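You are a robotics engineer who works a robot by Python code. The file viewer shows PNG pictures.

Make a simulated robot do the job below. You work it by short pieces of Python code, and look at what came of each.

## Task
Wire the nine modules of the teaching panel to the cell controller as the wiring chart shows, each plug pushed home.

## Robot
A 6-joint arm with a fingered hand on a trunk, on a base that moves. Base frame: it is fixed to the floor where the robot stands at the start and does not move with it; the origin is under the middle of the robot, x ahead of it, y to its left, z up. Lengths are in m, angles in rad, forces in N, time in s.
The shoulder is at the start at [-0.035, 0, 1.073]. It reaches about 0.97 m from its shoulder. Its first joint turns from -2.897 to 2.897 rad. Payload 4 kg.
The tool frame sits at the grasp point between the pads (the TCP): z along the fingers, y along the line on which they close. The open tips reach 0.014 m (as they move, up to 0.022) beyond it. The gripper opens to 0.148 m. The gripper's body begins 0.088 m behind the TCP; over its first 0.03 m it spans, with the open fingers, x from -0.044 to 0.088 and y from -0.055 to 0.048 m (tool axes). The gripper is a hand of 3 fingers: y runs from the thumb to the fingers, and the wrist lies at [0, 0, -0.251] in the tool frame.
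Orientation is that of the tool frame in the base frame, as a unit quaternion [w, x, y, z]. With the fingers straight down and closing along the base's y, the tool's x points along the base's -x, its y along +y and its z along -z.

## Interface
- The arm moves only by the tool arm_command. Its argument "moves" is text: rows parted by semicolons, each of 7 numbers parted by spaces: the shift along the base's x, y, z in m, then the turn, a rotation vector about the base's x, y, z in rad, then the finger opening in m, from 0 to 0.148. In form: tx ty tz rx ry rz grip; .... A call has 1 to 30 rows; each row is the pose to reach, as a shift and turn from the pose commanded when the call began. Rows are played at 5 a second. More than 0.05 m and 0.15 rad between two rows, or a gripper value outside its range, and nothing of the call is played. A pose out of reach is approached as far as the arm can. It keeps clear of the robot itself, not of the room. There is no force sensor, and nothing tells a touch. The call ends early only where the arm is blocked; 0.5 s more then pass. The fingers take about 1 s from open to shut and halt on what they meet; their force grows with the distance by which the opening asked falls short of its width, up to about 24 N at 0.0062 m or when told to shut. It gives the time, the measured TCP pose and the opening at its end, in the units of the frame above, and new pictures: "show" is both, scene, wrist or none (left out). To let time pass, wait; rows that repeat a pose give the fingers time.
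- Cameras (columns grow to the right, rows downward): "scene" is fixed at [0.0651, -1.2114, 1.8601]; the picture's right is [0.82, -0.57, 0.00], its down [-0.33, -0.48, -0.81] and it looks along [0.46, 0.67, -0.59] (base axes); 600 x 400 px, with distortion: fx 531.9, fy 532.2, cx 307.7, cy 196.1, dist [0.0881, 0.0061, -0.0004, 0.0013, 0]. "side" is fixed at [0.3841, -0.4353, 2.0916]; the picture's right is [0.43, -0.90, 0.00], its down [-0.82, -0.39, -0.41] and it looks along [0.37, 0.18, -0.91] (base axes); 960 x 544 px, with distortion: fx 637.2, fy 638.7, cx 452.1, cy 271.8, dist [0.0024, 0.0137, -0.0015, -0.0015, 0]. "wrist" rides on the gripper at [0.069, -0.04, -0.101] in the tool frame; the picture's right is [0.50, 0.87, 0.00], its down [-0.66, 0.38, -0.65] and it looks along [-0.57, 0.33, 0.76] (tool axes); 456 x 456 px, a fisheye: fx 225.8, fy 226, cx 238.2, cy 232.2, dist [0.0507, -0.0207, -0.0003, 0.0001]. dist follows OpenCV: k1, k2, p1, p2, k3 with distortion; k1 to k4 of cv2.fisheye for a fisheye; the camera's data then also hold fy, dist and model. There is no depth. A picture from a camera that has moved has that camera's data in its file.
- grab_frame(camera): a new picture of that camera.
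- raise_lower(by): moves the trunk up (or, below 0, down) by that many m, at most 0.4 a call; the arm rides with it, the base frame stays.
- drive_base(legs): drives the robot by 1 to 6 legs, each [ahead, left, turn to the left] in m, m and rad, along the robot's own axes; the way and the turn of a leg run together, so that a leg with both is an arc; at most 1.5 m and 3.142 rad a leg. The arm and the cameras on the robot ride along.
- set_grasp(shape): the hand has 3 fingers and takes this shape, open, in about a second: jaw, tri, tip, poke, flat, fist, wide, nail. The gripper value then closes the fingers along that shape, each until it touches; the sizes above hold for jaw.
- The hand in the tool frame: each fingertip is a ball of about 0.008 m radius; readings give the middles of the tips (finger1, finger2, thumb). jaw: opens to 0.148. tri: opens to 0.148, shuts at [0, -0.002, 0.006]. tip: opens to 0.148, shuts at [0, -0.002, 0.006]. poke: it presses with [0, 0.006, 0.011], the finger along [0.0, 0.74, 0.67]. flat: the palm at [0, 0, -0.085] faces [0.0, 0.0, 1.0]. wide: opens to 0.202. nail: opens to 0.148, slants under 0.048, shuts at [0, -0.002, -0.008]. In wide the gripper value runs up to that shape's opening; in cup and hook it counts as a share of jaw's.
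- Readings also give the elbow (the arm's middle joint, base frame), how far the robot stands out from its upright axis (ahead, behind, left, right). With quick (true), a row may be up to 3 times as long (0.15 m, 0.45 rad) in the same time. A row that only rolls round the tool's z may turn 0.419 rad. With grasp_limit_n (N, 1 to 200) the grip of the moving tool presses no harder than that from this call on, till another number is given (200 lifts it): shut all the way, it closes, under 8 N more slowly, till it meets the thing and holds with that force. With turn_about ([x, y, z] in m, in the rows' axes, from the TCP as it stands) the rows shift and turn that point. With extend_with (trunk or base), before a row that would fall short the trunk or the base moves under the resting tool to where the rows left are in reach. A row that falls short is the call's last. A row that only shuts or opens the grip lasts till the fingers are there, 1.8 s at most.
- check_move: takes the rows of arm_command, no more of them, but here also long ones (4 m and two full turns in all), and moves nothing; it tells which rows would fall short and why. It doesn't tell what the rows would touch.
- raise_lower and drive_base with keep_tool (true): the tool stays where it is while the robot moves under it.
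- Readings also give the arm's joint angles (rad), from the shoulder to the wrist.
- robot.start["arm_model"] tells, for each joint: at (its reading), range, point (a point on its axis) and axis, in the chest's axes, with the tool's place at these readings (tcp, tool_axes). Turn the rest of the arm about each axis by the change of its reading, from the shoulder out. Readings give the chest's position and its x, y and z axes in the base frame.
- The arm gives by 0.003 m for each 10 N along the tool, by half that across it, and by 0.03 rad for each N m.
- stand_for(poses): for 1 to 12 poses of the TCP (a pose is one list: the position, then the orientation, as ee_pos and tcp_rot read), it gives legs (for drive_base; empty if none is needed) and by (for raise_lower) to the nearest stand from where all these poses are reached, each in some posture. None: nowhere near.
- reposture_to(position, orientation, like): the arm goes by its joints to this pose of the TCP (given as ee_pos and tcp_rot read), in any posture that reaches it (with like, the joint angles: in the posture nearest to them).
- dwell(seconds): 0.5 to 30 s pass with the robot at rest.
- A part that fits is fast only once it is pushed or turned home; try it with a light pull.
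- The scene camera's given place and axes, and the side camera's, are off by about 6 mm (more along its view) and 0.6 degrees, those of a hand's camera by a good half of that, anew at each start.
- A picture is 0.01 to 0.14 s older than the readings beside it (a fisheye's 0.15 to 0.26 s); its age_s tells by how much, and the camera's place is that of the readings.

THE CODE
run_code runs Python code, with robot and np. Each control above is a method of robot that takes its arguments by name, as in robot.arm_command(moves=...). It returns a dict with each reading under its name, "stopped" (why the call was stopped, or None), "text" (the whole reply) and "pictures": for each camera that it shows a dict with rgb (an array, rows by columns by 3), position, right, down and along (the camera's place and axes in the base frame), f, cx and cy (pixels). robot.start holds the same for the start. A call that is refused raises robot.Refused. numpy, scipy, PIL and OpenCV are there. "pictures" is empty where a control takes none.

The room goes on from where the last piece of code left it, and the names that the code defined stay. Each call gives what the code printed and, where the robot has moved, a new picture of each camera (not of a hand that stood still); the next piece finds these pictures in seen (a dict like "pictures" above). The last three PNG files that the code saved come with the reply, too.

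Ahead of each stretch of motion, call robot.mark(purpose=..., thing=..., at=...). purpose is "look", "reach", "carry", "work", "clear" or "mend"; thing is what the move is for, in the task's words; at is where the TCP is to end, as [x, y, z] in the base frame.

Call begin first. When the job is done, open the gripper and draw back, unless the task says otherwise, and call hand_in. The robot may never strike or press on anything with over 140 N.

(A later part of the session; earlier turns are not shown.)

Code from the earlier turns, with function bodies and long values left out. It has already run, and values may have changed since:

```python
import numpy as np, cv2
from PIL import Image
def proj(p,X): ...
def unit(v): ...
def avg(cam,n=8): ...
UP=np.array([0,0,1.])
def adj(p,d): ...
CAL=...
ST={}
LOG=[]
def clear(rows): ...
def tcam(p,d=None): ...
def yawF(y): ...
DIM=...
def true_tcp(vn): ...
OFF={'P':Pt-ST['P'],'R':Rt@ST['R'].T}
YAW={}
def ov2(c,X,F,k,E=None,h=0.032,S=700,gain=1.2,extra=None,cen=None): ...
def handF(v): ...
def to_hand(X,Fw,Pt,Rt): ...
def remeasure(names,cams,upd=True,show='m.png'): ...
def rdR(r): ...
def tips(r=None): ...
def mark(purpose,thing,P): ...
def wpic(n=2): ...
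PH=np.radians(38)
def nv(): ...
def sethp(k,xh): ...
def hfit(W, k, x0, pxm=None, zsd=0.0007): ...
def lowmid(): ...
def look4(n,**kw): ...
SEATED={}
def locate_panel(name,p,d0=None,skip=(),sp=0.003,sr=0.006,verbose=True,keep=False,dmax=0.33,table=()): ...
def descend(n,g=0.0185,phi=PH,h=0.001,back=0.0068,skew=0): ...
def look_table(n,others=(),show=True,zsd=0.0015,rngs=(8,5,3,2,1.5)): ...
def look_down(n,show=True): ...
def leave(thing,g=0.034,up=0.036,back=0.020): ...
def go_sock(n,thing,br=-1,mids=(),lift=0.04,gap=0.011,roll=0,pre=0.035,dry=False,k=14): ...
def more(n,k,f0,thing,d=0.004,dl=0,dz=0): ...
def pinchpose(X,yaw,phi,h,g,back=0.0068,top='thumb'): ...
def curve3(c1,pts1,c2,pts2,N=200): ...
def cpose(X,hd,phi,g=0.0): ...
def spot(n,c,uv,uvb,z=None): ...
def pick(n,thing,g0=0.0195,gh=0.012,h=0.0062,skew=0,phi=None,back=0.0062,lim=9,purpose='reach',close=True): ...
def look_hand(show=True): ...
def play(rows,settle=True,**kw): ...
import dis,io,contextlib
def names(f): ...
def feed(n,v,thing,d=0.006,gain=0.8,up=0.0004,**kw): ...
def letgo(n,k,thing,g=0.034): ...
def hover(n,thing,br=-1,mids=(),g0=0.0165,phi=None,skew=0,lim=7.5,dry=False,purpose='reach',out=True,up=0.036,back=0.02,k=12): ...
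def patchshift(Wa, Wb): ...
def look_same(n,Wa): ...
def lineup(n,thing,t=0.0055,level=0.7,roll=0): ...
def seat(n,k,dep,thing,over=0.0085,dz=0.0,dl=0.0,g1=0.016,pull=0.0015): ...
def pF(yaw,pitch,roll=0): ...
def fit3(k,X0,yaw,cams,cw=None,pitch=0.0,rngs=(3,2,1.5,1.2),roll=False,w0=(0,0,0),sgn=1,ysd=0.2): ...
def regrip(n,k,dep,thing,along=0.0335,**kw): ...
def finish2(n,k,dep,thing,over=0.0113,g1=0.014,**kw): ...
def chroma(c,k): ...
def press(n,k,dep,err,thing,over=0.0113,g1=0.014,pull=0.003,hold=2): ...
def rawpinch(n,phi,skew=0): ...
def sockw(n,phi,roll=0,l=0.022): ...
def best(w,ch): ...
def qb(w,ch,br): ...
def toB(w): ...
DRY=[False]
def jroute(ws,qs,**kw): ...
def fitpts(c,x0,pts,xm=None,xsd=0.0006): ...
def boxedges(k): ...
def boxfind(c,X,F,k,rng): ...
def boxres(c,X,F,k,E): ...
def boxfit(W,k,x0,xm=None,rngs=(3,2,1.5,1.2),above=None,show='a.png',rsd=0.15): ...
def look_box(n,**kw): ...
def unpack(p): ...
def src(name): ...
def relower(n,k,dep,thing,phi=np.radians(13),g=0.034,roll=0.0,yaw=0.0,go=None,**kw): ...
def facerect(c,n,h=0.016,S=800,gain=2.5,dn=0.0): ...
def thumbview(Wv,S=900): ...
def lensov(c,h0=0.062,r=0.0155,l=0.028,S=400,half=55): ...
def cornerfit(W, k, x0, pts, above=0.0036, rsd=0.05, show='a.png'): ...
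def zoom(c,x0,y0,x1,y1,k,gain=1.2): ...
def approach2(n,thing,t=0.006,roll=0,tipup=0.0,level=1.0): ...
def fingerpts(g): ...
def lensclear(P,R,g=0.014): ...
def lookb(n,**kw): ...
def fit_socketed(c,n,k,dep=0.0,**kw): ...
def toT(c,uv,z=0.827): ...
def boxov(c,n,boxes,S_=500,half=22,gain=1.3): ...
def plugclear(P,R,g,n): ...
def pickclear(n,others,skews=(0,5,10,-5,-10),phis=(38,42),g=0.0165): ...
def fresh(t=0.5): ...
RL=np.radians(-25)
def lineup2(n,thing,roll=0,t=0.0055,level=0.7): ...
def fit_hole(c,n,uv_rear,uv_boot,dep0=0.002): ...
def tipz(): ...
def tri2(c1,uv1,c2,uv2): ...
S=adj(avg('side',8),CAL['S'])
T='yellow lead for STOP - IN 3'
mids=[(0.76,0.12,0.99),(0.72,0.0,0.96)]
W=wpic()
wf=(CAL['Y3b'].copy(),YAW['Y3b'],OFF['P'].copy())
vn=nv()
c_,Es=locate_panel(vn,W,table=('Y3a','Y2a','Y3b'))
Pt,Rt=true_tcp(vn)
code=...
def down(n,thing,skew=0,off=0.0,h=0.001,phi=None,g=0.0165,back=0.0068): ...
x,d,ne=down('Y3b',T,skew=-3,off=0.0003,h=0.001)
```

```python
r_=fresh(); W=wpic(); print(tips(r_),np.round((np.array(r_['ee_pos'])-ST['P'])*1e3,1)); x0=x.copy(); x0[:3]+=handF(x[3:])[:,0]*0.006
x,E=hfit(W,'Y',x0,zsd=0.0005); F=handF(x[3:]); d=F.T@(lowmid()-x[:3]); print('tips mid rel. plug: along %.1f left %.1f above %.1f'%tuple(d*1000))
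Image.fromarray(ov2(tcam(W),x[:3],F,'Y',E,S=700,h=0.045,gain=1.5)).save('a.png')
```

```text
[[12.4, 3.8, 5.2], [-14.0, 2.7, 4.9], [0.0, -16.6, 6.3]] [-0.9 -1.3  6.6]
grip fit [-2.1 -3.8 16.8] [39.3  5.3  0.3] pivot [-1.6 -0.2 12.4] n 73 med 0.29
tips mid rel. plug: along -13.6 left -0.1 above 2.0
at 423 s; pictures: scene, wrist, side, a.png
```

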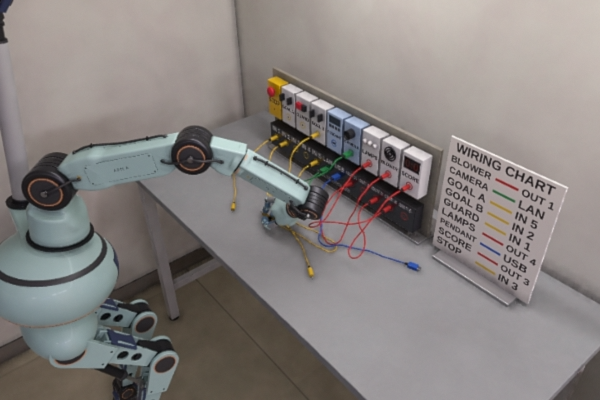

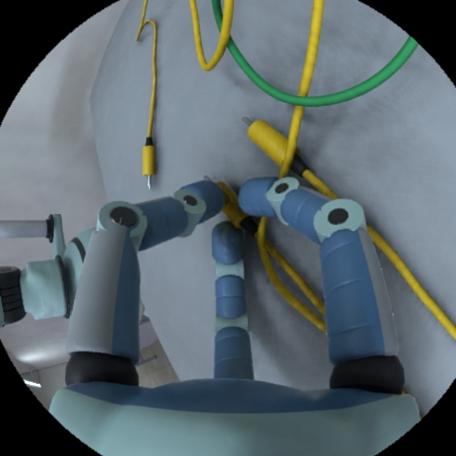

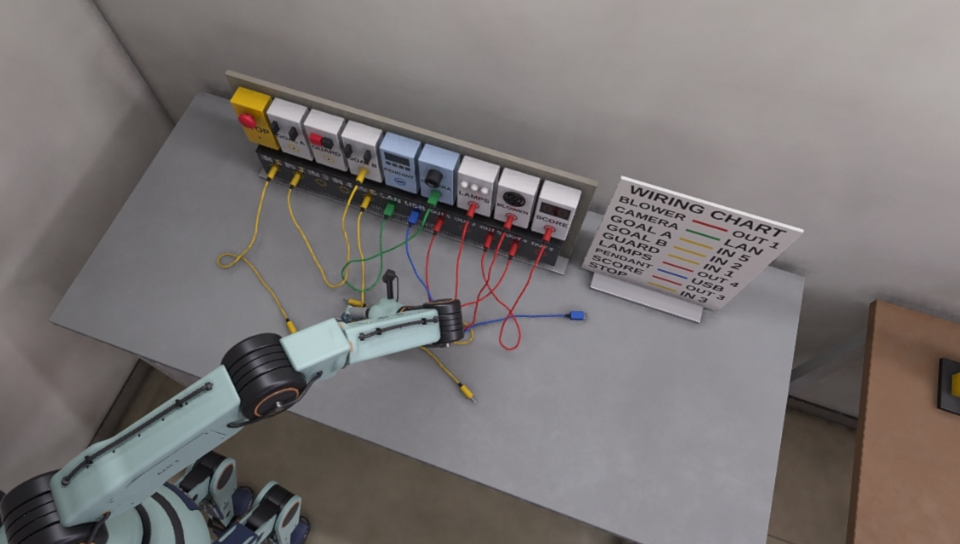

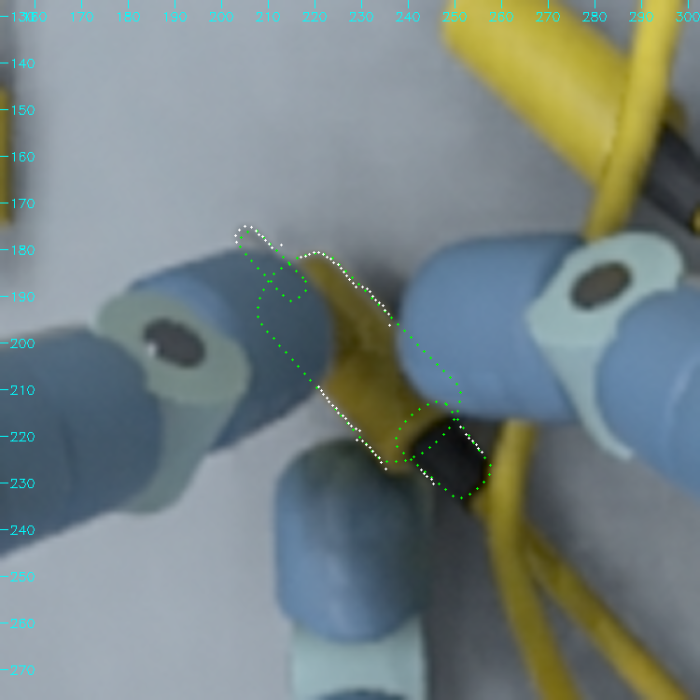

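```python
a=rdR(ST['r'])@F[:,0]; a[2]=0; a=unit(a); P0_=ST['P'].copy(); R0_=ST['R'].copy(); act=np.array(ST['r']['ee_pos'])-P0_; act[2]=0
rows=[(P0_+UP*h_+a*f_,R0_,0.0165) for h_,f_ in ((0.011,0.0),(0.017,0.004),(0.014,0.0072),(0.007,0.0072),(0.002,0.0072))]
mark('mend',T,rows[-1][0]); play(rows); robot.grab_frame(camera='wrist'); YAW['Y3b']=np.arctan2(a[1],a[0]); x,d,ne=look_down('Y3b'); print(tipz(),ST['P'][2])
```

```text
t 424.7 err [ 0.9 -4.6  4.9] [-2. -6. -2.] gap 0.0184 tips [[14.1, 6.8, 4.6], [-12.5, 7.3, 5.2], [0.0, -16.6, 6.3]] q [0.57, 1.08, 0.0, 0.97, 0.7, 1.66, 0.6]
grip fit [ 0.3  6.6 10.7] [38.   2.4  0.4] pivot [ 0.5 10.1  6.2] n 37 med 0.18
tips mid rel. plug: along -4.8 left -0.3 above 3.3
[0.8273, 0.8264, 0.8445] 0.8305363471614176
at 425 s; pictures: scene, wrist, side, d.png
```

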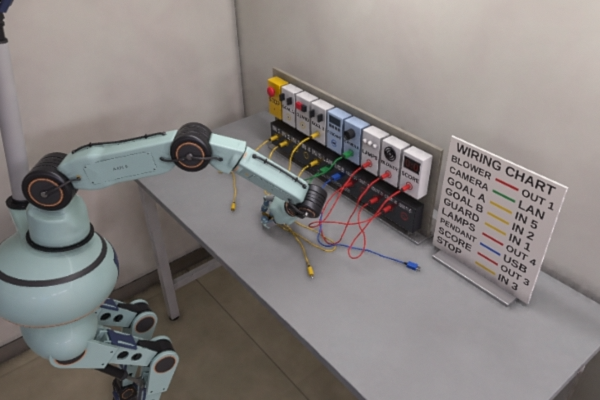

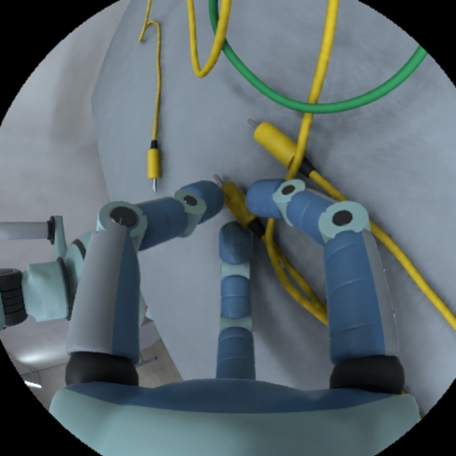

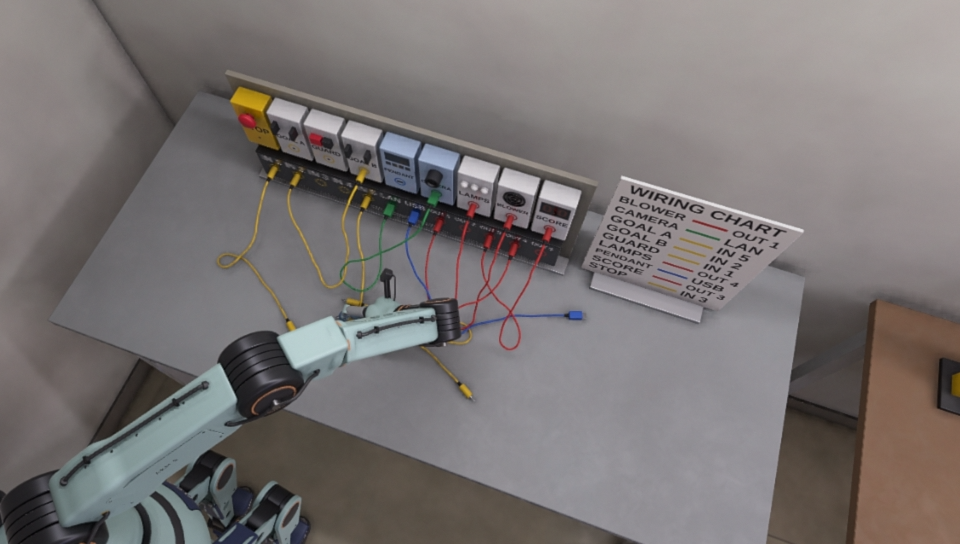

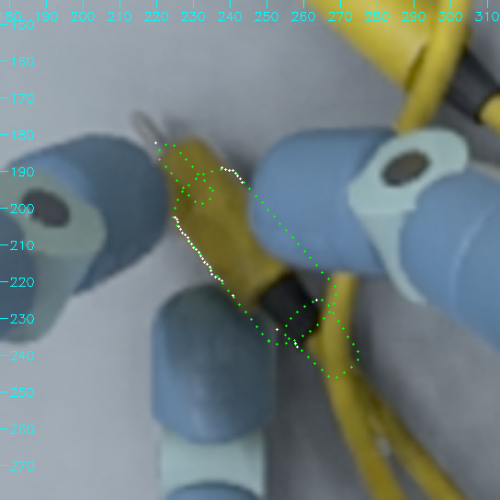

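```python
r_=fresh(); W=wpic(); print(tips(r_),np.round((np.array(r_['ee_pos'])-ST['P'])*1e3,1), r_['ee_pos'],r_['chest position']); x0=x.copy(); x0[:3]+=handF(x[3:])[:,0]*0.007
x,E=hfit(W,'Y',x0,zsd=0.0005); F=handF(x[3:]); d=F.T@(lowmid()-x[:3]); print('tips mid rel. plug: along %.1f left %.1f above %.1f'%tuple(d*1000))
print('plug (readings)',np.round(np.array(r_['ee_pos'])+rdR(r_)@x[:3],4)); rp=LOG[-2][3]; print('before',np.round(np.array(rp['ee_pos'])+rdR(rp)@np.array([-2.1,-3.8,16.8])*1e-3,4), rp['ee_pos'])
Image.fromarray(ov2(tcam(W),x[:3],F,'Y',E,S=700,h=0.045,gain=1.5)).save('a.png')
C=adj(avg('scene',8),CAL['C']); Image.fromarray(zoom(C,250,165,370,265,9)).save('b.png')
```

```text
[[14.0, 6.2, 5.8], [-13.7, 6.5, 5.9], [0.0, -16.6, 6.3]] [ 1.2 -4.9  5.2] [0.696, -0.0547, 0.8357] [0.1381, 0.1156, 1.0778]
grip fit [-0.5  1.1 17.6] [39.2 -0.6  0.4] pivot [-0.6  4.7 13.2] n 101 med 0.24
tips mid rel. plug: along -12.4 left -0.8 above 3.4
plug (readings) [ 0.6933 -0.0418  0.8239]
before [ 0.6924 -0.0449  0.8255] [0.6971, -0.0598, 0.833]
at 425 s; pictures: scene, wrist, side, a.png, b.png
```

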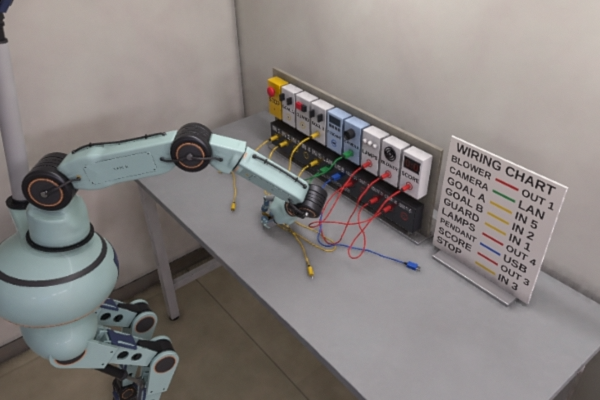

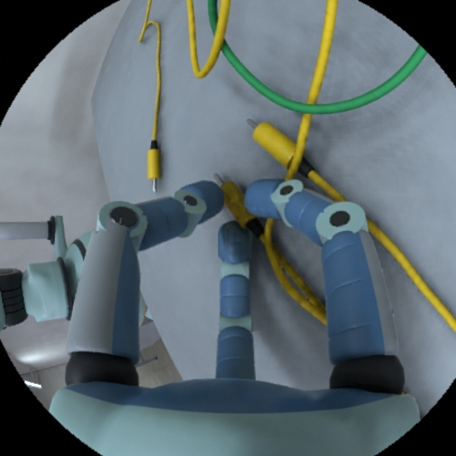

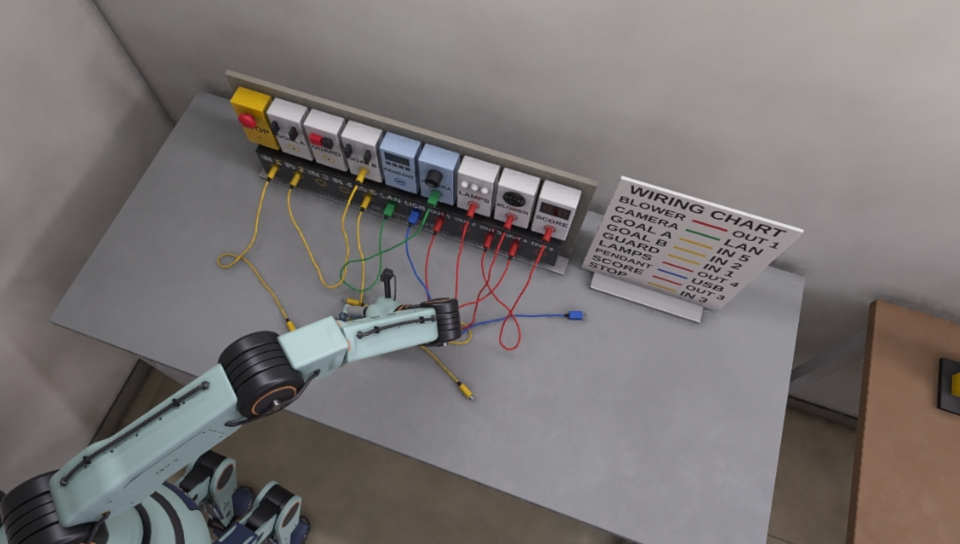

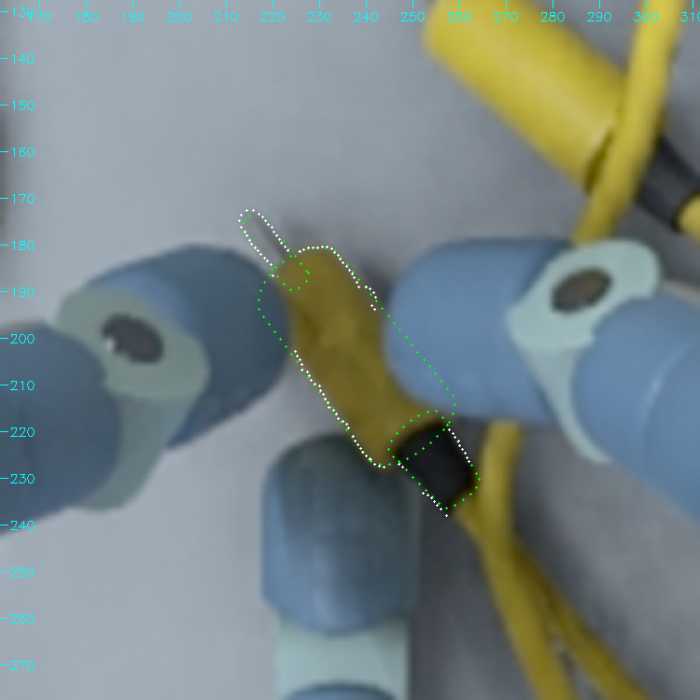

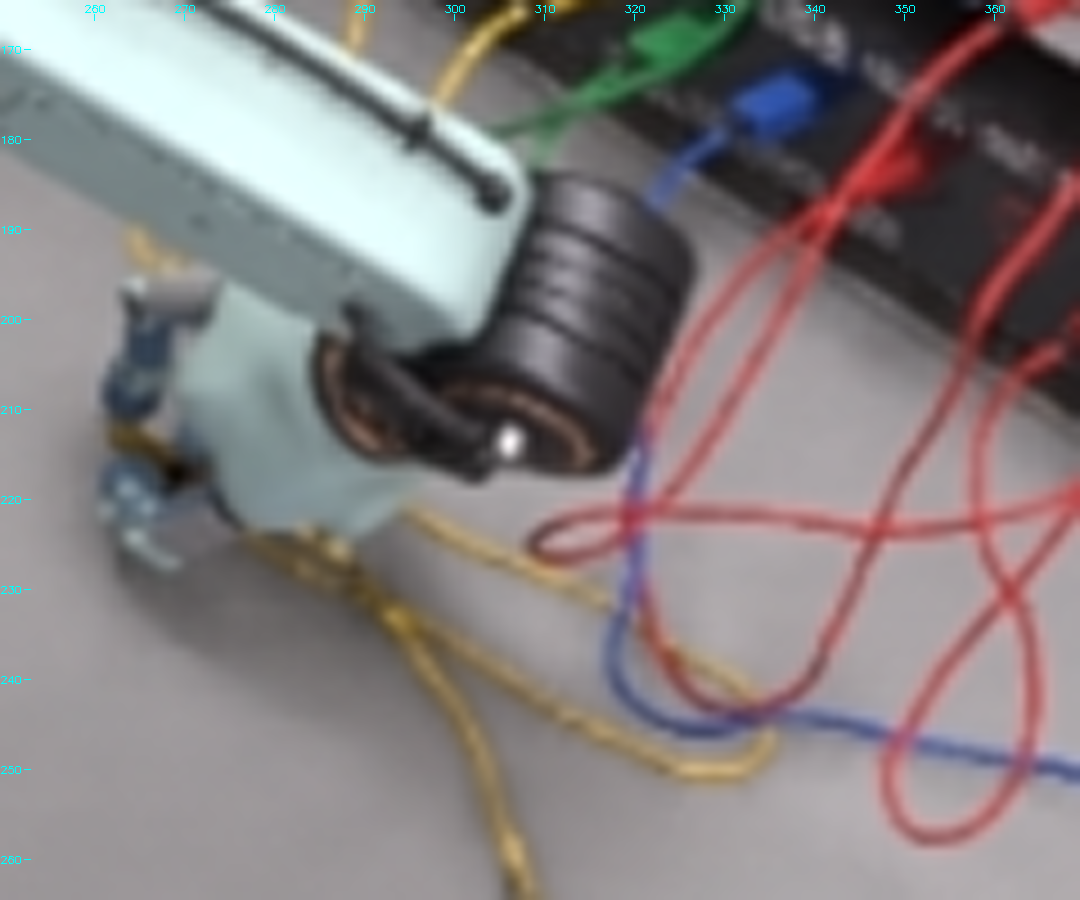

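```python
a=rdR(ST['r'])@F[:,0]; a[2]=0; a=unit(a); lf=np.cross(UP,a); P0_=ST['P'].copy(); R0_=ST['R'].copy()
rows=[(P0_+UP*h_+a*f_+lf*l_,R0_,0.0165) for h_,f_,l_ in ((0.012,-0.003,0),(0.022,0.002,0.0005),(0.017,0.0068,0.001),(0.008,0.0068,0.001),(0.002,0.0068,0.001))]
mark('mend',T,rows[-1][0]); play(rows); robot.grab_frame(camera='wrist'); YAW['Y3b']=np.arctan2(a[1],a[0])
code='''
def look_down2(n):
    W=wpic(); Pt,Rt=ST['P']+OFF['P'],rdR(ST['r']); m=lowmid(); a=np.array([np.cos(YAW[n]),np.sin(YAW[n]),0]); best=None
    for b in (0.003,0.007,0.011):
        X0=Pt+Rt@m+a*b-UP*0.0032; x0=to_hand(X0,yawF(YAW[n]),Pt,Rt)
        try:
            with contextlib.redirect_stdout(io.StringIO()): x,E=hfit(W,n[0],x0,zsd=0.0005)
        except Exception: continue
        if best is None or len(E)>len(best[1]): best=(x,E)
    x,E=best; F=handF(x[3:]); d=F.T@(m-x[:3]); print(np.round(x[:3]*1e3,1),np.round(np.degrees(x[3:]),1),'n',len(E),'tips mid rel. plug: along %.1f left %.1f above %.1f'%tuple(d*1000))
    Image.fromarray(ov2(tcam(W),x[:3],F,n[0],E,S=600,h=0.04,gain=1.5)).save('d.png'); print('tip z',tipz(),'cmd z %.4f'%ST['P'][2]); return x,d,len(E)
def down(n,thing,skew=0,off=0.0,h=0.001,phi=None,g=0.0165,back=0.0068):
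    a=np.array([np.cos(YAW[n]),np.sin(YAW[n]),0]); rt=-np.cross(UP,a)
    rows=descend(n,g=g,h=h,skew=np.radians(skew),phi=phi or PH,back=back)
    rows=[(r[0]+rt*off*s,r[1],r[2]) for r,s in zip(rows,(0.3,0.3,0.6,1))]
    mark('reach',thing,rows[-1][0]); play(rows); robot.grab_frame(camera='wrist'); return look_down2(n)
'''
open('lib45.py','w').write(code); exec(code)
x,d,ne=look_down2('Y3b')
```

```text
t 427.0 err [-1.5 -0.8  1.5] [ 2. -3.  1.] gap 0.0179 tips [[13.9, 4.0, 5.4], [-13.8, 3.6, 4.9], [-0.8, -16.4, 5.9]] q [0.56, 1.07, 0.0, 1.01, 0.7, 1.65, 0.59]
[-0.4  4.8  8.9] [38.1 -7.8  0.3] n 91 tips mid rel. plug: along -2.2 left -0.8 above 3.1
tip z [0.8276, 0.8281, 0.8433] cmd z 0.8325
at 427 s; pictures: scene, wrist, side, d.png
```

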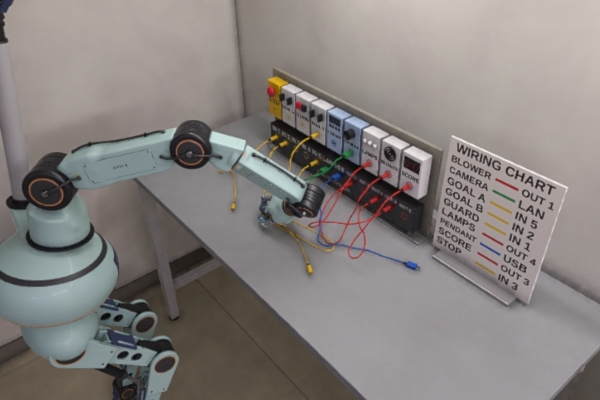

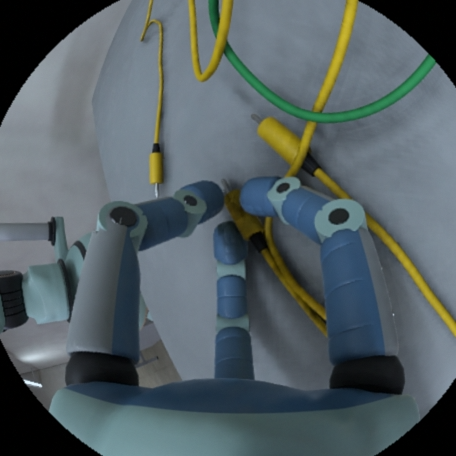

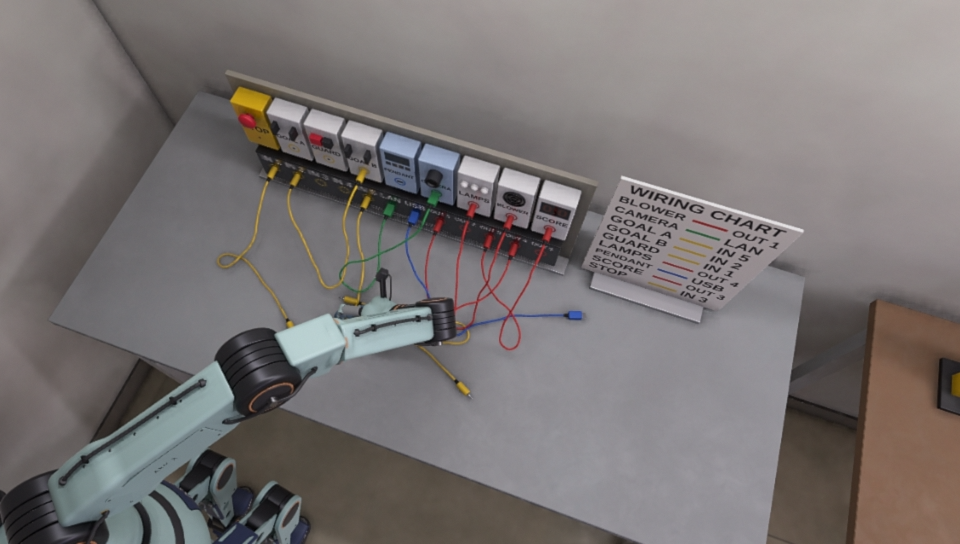

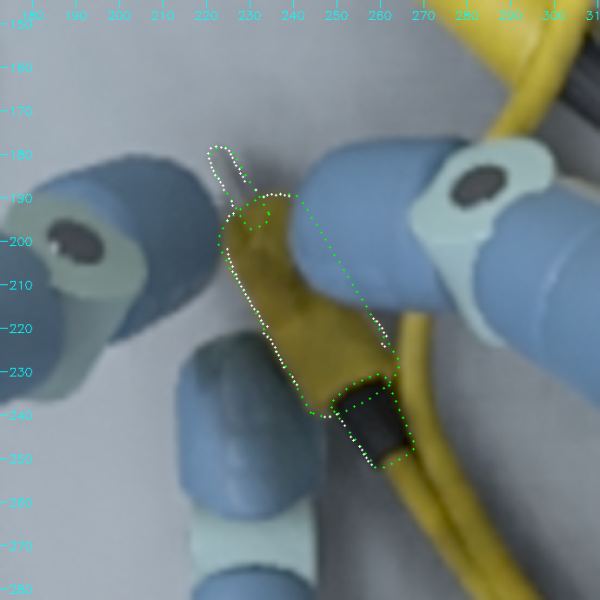

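```python
def cord3(c1,pts1,c2,pts2):
    out=[]; P2=np.array(pts2,float); Q=np.vstack([np.linspace(a_,b_,30) for a_,b_ in zip(P2[:-1],P2[1:])])
    for uv in pts1:
        zs=np.arange(0.82,1.02,0.001); X=np.array([toT(c1,uv,z)[0] for z in zs]); U=proj(c2,X); dd=np.linalg.norm(U[:,None]-Q[None],axis=2).min(1); i=dd.argmin(); out.append(np.r_[np.round(X[i],3),round(dd[i],1)])
    return np.array(out)
print(cord3(S,[(288,200),(296,223),(308,245),(320,272),(333,286)],C,[(277,145),(272,149),(269.5,157),(269,170),(268,185),(267.5,192),(271,195),(277,192)]))
x2=x.copy(); x2[:3]=[-0.0003,0.0042,0.0085]; x2[3]=np.radians(39); x2[4]*=0.6; sethp('Y',x2); g_=ST['g']; ST['g']=0.0105
mids=[(0.71,0.03,0.945),(0.81,0.13,0.945)]
DRY[0]=True; rows=go_sock('IN3',T,br=-1,mids=mids,lift=0.04,gap=0.012,roll=RL,pre=0.012,dry=True); DRY[0]=False; ST['g']=g_
print(np.round(clear(rows)[:,:2],3).T,[tuple(np.round(r_[0],3).tolist()) for r_ in rows])
play([(ST['P']-UP*0.0015,ST['R'].copy(),0.0105)],grasp_limit_n=7.5); print(tipz())
```

```text
[[0.861 0.185 0.898 0.1  ]
 [0.825 0.146 0.886 0.   ]
 [0.795 0.102 0.872 0.1  ]
 [0.765 0.064 0.828 0.1  ]
 [0.74  0.01  0.86  0.   ]]
crossing at row 13 q6 0.044 -> -0.126 q5,q7 [0.67 1.82]
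rows 17 clear [0.01  0.022 0.294 0.412] margin 0.35 min|q6| 0.01 end q [-0.12  0.63  0.    1.72  0.71 -0.37  2.07]
elev [38, 40, 44, 49, 54, 58, 62, 64, 64, 62, 59, 55, 51, 46, 41, 38, 37]
[[ 0.56  1.07  0.    1.02  0.7   1.64  0.59]
 [ 0.56  1.    0.    1.04  0.7   1.68  0.62]
 [ 0.4   0.46  0.    1.65  0.69  1.02  1.09]
 [ 0.01  0.38  0.    1.84  0.67  0.13  1.74]
 [-0.12  0.61  0.    1.77  0.67 -0.39  2.11]
 [-0.12  0.63  0.    1.72  0.71 -0.37  2.07]]
[[0.01  0.037 0.053 0.067 0.081 0.095 0.106 0.107 0.107 0.106 0.105 0.104 0.097 0.082 0.069 0.061 0.059]
 [0.159 0.157 0.154 0.152 0.151 0.151 0.149 0.139 0.129 0.12  0.113 0.106 0.092 0.069 0.049 0.034 0.022]] [(0.693, -0.043, 0.847), (0.694, -0.038, 0.875), (0.697, -0.025, 0.891), (0.7, -0.011, 0.904), (0.704, 0.003, 0.918), (0.707, 0.018, 0.933), (0.715, 0.033, 0.943), (0.73, 0.05, 0.945), (0.748, 0.068, 0.945), (0.766, 0.086, 0.945), (0.784, 0.104, 0.945), (0.802, 0.122, 0.944), (0.821, 0.132, 0.937), (0.843, 0.136, 0.923), (0.863, 0.139, 0.911), (0.878, 0.142, 0.902), (0.89, 0.143, 0.901)]
t 427.9 err [ 0.6 -1.5  3.1] [ 2. -3.  1.] gap 0.0164 tips [[11.3, 1.2, 3.0], [-11.9, 1.7, 4.0], [-0.8, -11.0, 3.0]] q [0.56, 1.07, 0.0, 1.01, 0.7, 1.64, 0.59]
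[0.8314, 0.8302, 0.8409]
at 428 s; pictures: scene, wrist, side
```

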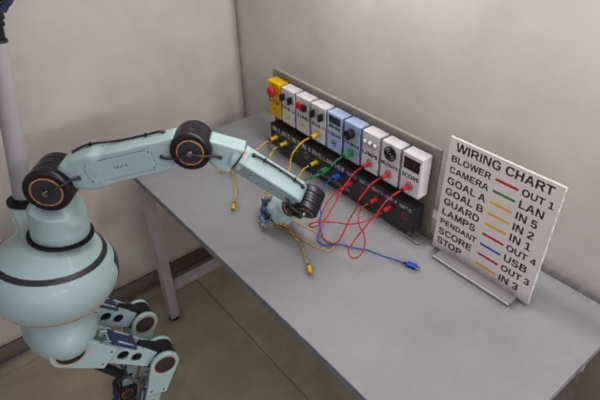

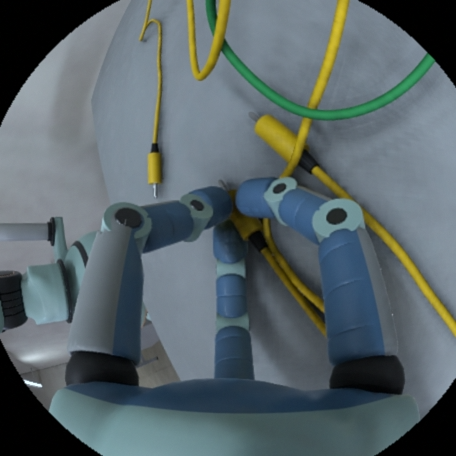

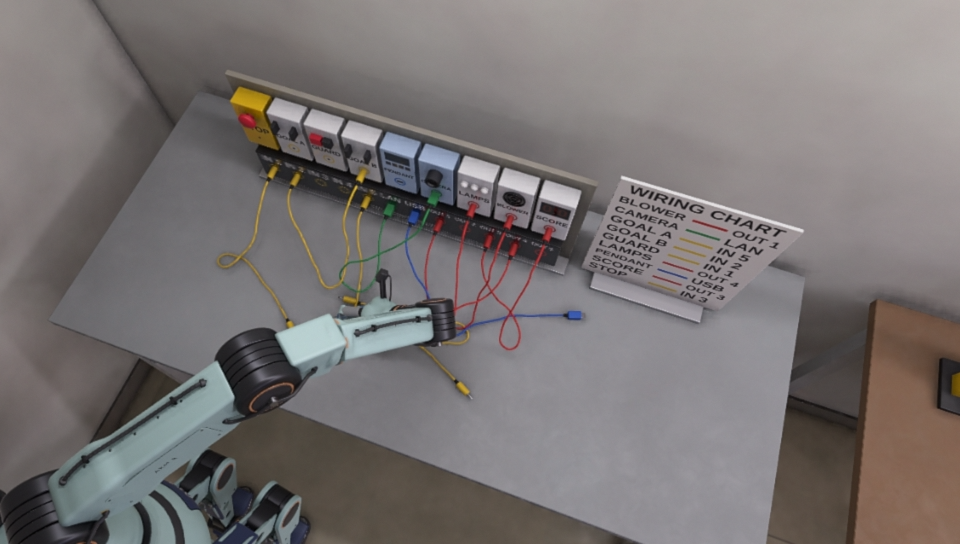

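```python
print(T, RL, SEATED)
for n in ['go_sock','look4','lineup2','enter','look5','feed','finish2','letgo','fresh']:
    try:
        print(src(n))
    except Exception as e:
        print(n, e)
```

```text
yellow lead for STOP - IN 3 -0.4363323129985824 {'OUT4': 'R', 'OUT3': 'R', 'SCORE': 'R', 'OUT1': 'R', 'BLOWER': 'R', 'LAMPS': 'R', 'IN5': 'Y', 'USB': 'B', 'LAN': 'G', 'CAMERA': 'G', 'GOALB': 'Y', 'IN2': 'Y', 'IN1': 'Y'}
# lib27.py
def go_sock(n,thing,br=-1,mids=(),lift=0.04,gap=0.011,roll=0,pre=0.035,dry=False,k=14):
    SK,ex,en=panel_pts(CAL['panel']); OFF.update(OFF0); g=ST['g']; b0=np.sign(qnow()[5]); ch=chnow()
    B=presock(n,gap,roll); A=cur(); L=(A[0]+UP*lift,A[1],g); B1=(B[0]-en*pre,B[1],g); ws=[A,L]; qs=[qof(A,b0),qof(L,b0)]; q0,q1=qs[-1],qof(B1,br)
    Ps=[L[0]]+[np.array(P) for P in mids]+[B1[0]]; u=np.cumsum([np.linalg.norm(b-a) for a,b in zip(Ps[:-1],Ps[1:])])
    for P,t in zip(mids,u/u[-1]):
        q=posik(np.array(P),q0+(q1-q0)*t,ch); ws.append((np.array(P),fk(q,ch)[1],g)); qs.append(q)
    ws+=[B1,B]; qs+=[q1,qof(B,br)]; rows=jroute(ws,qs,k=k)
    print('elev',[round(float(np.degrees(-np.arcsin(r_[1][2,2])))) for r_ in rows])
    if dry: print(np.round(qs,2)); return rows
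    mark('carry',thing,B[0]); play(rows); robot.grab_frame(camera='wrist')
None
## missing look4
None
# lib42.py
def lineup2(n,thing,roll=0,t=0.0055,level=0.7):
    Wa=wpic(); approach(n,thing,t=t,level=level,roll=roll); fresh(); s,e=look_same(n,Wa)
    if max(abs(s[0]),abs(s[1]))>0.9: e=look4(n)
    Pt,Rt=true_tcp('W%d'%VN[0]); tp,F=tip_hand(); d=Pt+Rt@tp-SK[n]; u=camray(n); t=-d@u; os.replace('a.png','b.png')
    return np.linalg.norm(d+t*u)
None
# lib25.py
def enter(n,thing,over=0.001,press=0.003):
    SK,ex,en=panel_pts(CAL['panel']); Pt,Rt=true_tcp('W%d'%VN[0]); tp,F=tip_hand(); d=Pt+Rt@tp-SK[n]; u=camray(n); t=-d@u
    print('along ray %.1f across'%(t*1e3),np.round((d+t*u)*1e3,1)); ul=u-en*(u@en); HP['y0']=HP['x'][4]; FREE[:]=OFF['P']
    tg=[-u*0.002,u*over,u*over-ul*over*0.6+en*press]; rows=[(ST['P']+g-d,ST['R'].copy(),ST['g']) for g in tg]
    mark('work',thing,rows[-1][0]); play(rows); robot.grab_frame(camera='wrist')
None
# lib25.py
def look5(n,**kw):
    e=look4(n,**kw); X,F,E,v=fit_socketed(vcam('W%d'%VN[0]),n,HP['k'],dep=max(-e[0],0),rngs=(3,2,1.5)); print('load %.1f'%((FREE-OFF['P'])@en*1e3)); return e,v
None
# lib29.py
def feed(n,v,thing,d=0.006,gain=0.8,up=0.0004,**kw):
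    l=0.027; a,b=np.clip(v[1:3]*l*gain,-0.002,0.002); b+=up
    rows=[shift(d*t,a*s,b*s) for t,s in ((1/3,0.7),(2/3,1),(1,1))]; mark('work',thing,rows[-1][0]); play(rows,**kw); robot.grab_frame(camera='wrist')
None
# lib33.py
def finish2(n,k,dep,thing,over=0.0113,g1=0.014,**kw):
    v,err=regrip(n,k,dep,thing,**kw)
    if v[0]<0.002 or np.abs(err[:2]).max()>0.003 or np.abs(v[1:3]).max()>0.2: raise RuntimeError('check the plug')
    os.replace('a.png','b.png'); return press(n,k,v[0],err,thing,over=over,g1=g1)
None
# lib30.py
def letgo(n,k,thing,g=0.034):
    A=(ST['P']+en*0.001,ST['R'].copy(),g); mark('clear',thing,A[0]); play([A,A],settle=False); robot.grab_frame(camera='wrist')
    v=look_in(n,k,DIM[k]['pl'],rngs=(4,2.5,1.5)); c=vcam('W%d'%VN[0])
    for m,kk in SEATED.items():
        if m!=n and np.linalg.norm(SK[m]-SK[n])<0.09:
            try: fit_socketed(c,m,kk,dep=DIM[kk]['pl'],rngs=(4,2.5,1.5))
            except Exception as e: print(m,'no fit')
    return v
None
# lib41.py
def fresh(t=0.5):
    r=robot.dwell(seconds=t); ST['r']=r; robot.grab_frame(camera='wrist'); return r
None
at 428 s; pictures: none, as the robot has not moved
```

```python
go_sock('IN3',T,br=-1,mids=[(0.71,0.03,0.945),(0.81,0.13,0.945)],lift=0.04,gap=0.012,roll=RL,pre=0.012); fresh(); e=look4('IN3'); print(e)
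```

```text
crossing at row 13 q6 0.044 -> -0.126 q5,q7 [0.67 1.82]
rows 17 clear [0.009 0.022 0.294 0.412] margin 0.35 min|q6| 0.01 end q [-0.12  0.63  0.    1.72  0.71 -0.37  2.07]
elev [38, 40, 44, 49, 54, 58, 62, 64, 64, 62, 59, 55, 51, 46, 41, 38, 37]
t 431.7 err [ 1.  -0.9  0.7] [-1. -0. -1.] gap 0.0136 tips [[12.0, 2.2, 4.1], [-11.7, 4.1, 3.7], [-0.3, -7.3, 3.5]] q [-0.12, 0.62, 0.0, 1.72, 0.71, -0.37, 2.06]
true-cmd mm [-0.7 -2.2  2.2] mrad [ 2.2 -3.  -0.4]
centre [-0.5  5.   9.2] pitch/yaw/roll [47.  -2.6  0.3] sd [0.3 0.4 0.7 1.9 1.  0.1] pinch [-0.8  9.2  5.3] tip [  0.7 -14.7  27.6] n [23, 0, 36] med 0.14
tip: gap 12.87 right 1.45 up 2.33 mm | axis right -5.2 up 6.4 roll -24.2 deg
tips mid rel. plug: along -2.3 left -0.2 above 4.6
[0.0129 0.0015 0.0023]
at 433 s; pictures: scene, wrist, side, a.png
```

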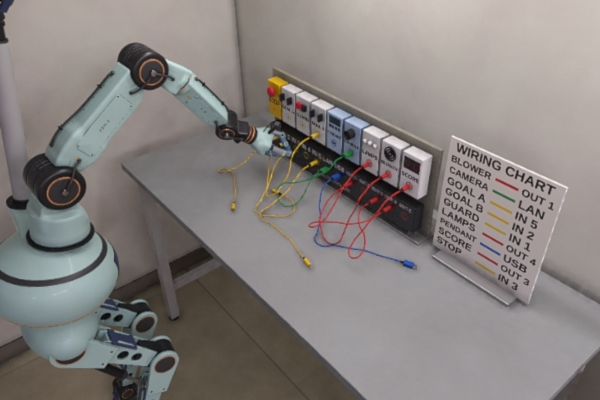

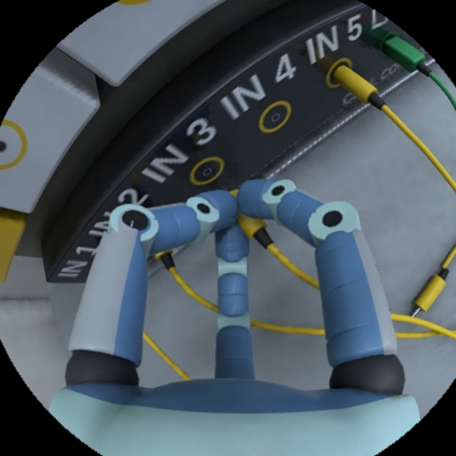

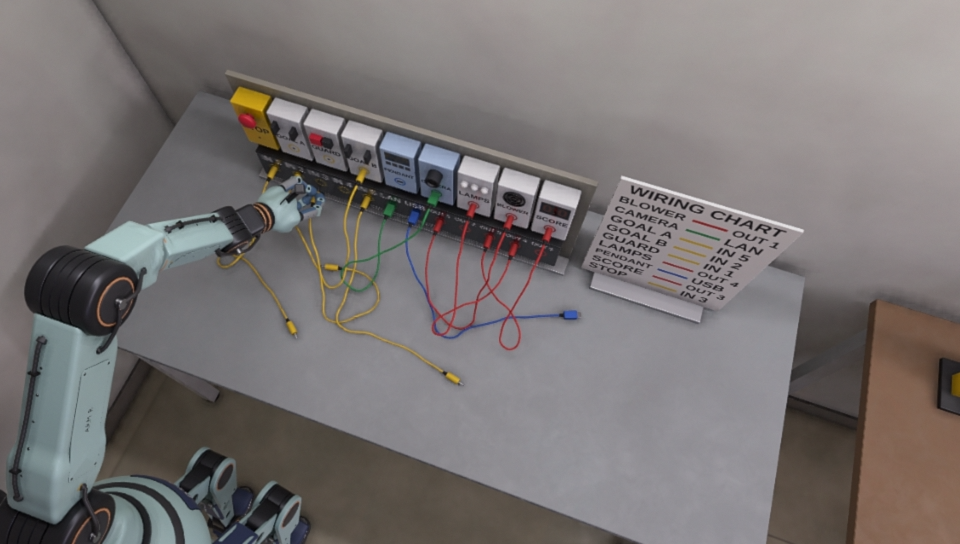

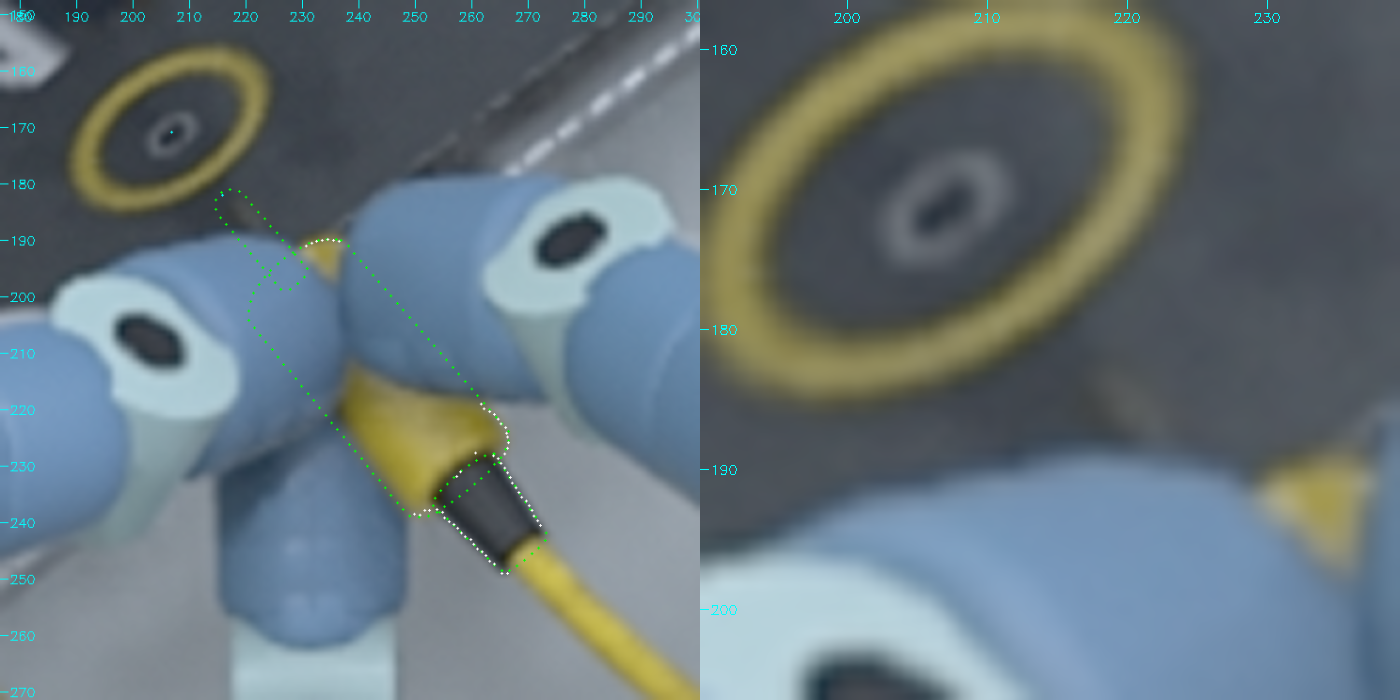

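```python
a=lineup2('IN3',T,RL); print(a)
```

```text
t 434.1 err [-0.2 -0.5  1.1] [-4. -2.  3.] gap 0.0104 tips [[10.9, 7.3, 6.1], [-11.2, 6.5, 5.6], [0.2, -13.2, 5.6]] q [-0.15, 0.64, 0.0, 1.61, 1.28, -0.33, 1.53]
true-cmd mm [-0.1 -1.9  0.6] mrad [-3.4 -0.   0.8]
plug shift px (np.float64(1.4), np.float64(-1.4), -0.294)
tip: gap 2.07 right 0.44 up 3.05 mm | axis right -1.7 up 1.7 roll -25.1 deg
along ray 3.7 across [-0.3  0.  -0.1]
true-cmd mm [-0.1 -1.9  0.6] mrad [-3.3 -0.2  0.8]
Traceback (most recent call last):
  File "code103", line 7, in look4
    e=look3(nv(),n,**kw); x=HP['x']; print('tips mid rel. plug: along %.1f left %.1f above %.1f'%tuple(handF(x[3:]).T@(m-x[:3])*1000)); return e
  File "code65", line 4, in look3
    return look_sock(vn,n,xm=HP['xm'],y0=HP['y0'],**kw)
  File "code47", line 10, in look_sock
    kw.setdefault('ysd',0.3); kw.setdefault('use',(0,2)); xx=fh(W,**kw); e=tiperr(n,Pt,Rt); t_,F_=tip_hand(); SK,ex,en=panel_pts(CAL['panel'])
                                                             ~~^^^^^^^^
  File "code39", line 3, in fh
    x,E,_=fit_hand(W,HP['k'],HP['x'],**kw); HP['x']=x; HP['E']=E; return x
          ~~~~~~~~^^^^^^^^^^^^^^^^^^^^^^^^
numpy.linalg.LinAlgError: Singular matrix
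at 435 s; pictures: scene, wrist, side, a.png
```

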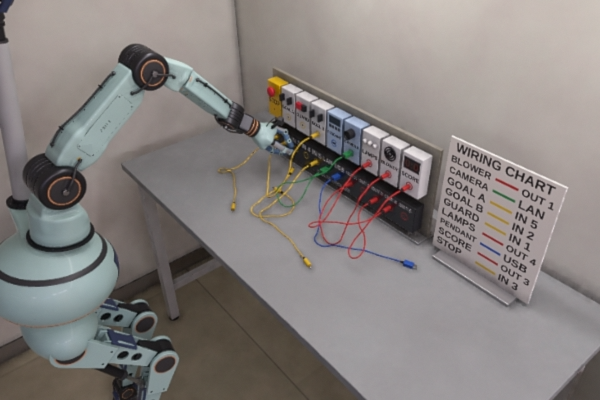

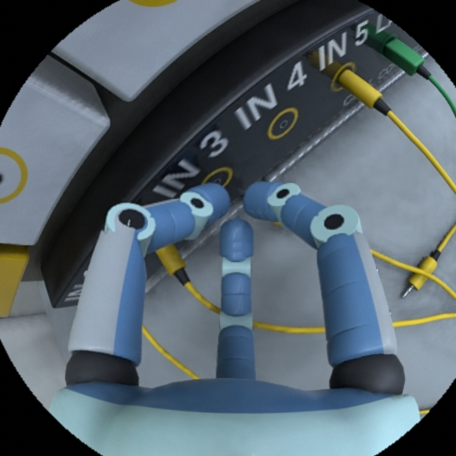

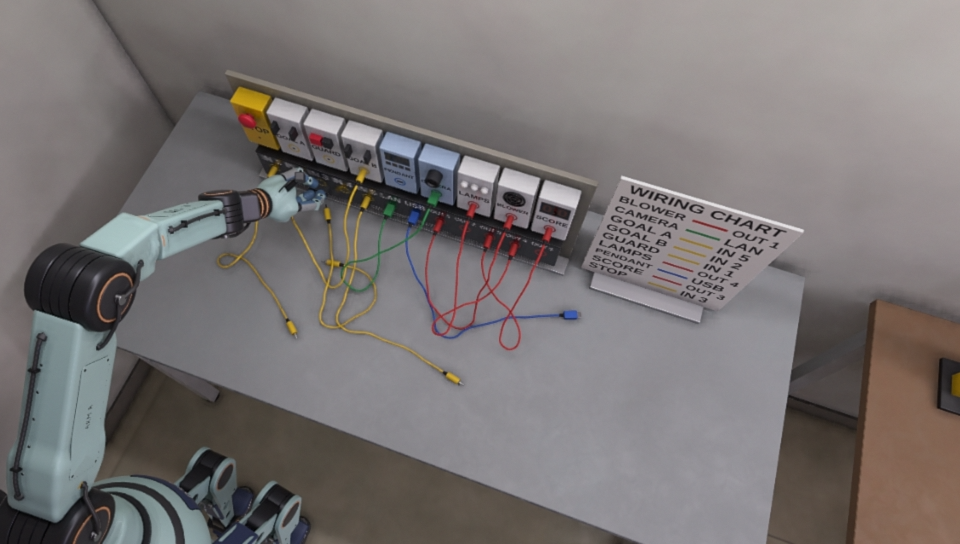

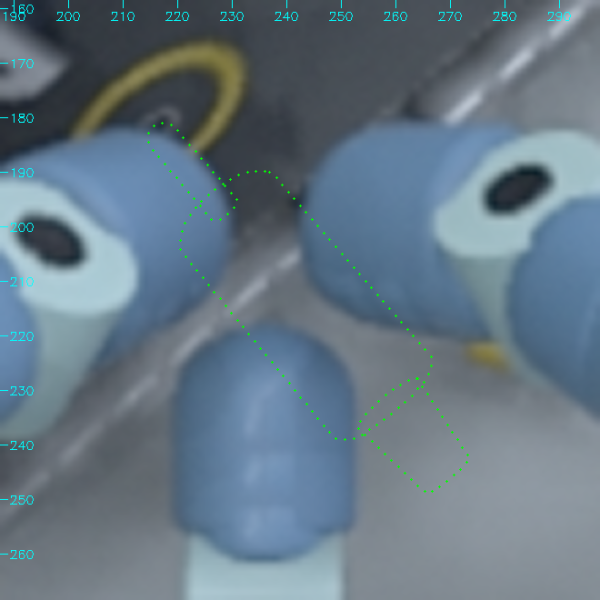

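```python
S=adj(avg('side',8),CAL['S'])
im=zoom(S,270,170,400,340,6); 
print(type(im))
for n in ['zoom','spot','remeasure','hover','down','look_down2','pinchpose','pickclear','look_table','sethp','approach']:
    try: src(n)
    except Exception as e: print(n,e)
```

```text
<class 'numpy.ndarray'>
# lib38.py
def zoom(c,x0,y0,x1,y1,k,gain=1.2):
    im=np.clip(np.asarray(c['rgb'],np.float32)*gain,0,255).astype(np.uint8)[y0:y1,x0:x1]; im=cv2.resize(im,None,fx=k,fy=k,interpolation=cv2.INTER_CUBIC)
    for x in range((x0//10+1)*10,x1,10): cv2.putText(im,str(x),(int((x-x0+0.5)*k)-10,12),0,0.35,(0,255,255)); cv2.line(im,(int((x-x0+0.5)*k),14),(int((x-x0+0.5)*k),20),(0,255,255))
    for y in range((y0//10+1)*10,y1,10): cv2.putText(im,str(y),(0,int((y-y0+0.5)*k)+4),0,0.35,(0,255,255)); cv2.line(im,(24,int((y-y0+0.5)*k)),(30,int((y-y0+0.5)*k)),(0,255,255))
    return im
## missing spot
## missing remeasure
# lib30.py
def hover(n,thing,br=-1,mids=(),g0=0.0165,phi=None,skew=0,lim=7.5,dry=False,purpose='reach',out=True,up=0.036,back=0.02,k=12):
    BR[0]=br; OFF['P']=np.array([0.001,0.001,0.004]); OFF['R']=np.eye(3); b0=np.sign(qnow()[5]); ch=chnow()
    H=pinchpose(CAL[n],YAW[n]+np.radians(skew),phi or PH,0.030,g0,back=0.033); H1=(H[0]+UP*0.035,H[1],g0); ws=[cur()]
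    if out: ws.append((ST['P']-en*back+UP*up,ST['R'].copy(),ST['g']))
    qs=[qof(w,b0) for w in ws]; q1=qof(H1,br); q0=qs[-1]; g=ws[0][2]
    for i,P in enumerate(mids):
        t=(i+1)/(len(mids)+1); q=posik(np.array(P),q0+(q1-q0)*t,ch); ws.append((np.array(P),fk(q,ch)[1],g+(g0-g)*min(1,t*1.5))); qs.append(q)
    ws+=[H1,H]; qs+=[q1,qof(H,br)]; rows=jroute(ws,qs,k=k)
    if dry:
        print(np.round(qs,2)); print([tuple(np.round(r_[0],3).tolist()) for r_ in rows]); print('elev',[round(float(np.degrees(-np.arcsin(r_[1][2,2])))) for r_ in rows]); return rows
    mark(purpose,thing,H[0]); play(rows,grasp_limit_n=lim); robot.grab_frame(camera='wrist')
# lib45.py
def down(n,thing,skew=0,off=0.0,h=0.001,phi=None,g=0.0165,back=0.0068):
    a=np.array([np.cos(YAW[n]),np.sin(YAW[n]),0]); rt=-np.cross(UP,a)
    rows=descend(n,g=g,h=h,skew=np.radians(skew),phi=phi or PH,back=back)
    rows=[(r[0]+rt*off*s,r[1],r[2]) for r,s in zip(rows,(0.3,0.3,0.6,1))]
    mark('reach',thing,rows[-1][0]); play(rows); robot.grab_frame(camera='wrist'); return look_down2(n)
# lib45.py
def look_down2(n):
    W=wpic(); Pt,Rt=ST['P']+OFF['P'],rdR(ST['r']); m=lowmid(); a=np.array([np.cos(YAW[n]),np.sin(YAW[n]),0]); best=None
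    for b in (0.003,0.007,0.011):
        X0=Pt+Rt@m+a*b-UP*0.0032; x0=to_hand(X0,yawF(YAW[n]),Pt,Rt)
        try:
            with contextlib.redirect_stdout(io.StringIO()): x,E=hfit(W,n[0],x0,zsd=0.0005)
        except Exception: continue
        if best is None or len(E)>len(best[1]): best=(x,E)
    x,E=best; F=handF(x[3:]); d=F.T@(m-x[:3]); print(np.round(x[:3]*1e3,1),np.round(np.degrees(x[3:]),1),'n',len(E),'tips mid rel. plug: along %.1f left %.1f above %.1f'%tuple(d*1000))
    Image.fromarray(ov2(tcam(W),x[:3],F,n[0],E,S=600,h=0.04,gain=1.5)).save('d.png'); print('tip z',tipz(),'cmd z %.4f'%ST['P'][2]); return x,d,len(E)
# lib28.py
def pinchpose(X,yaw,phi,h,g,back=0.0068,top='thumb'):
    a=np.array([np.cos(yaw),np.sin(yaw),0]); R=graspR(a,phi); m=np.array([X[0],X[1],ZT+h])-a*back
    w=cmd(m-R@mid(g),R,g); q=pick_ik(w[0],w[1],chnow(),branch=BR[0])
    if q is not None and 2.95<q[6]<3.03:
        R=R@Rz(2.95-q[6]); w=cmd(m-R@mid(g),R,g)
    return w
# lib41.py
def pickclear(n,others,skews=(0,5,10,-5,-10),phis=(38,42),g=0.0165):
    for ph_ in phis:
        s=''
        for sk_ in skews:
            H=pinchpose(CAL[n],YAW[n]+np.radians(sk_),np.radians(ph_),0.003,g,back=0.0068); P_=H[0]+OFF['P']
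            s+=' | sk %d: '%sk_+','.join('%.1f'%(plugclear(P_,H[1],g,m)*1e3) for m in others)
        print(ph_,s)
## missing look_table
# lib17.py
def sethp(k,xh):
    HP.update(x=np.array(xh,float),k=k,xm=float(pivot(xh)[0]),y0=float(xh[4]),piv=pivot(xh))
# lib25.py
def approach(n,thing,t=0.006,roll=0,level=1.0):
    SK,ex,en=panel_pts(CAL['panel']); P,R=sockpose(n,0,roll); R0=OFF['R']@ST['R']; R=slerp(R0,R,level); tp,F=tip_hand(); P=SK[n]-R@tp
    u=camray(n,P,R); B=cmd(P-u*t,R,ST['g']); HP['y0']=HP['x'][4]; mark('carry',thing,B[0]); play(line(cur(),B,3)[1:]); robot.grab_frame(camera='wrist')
at 435 s; pictures: none, as the robot has not moved
```

```python
Image.fromarray(zoom(S,270,170,410,345,6)).save('a.png')
import inspect
import glob
for n in ['graspR','descend','mid','lowmid','chuckpose','regrip','press','sockpose','presock','tug']:
    try: src(n)
    except Exception as e: print(n,e)
print(PH, DIM)
```

```text
# lib4.py
## missing descend
## missing mid
# lib17.py
# lib21.py
# lib33.py
# lib33.py
## missing sockpose
# lib17.py
# lib26.py
0.6632251157578453 {'R': {'L': 0.028, 'D': 0.013, 'pl': 0.009, 'pd': 0.0052, 'bl': 0.009752455340378054, 'b0': 0.0079, 'b1': 0.005642856087539355, 'tip': 0.0018}, 'Y': {'L': 0.028, 'D': 0.013, 'pl': 0.013, 'pd': 0.0035, 'bl': 0.0097, 'b0': 0.0079, 'b1': 0.0056, 'tip': 0.0015}, 'B': {'L': 0.0275, 'Wd': 0.0167, 'H': 0.0122, 'pl': 0.008, 'pw': 0.0118, 'ph': 0.0045, 'bl': 0.0098, 'b0': 0.0079, 'b1': 0.0056, 'tip': 0.001}, 'G': {'L': 0.0275, 'Wd': 0.0167, 'H': 0.0122, 'pl': 0.0115, 'pw': 0.0117, 'ph': 0.008, 'bl': 0.0098, 'b0': 0.0079, 'b1': 0.0056, 'tip': 0.001}}
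at 435 s; pictures: a.png
```

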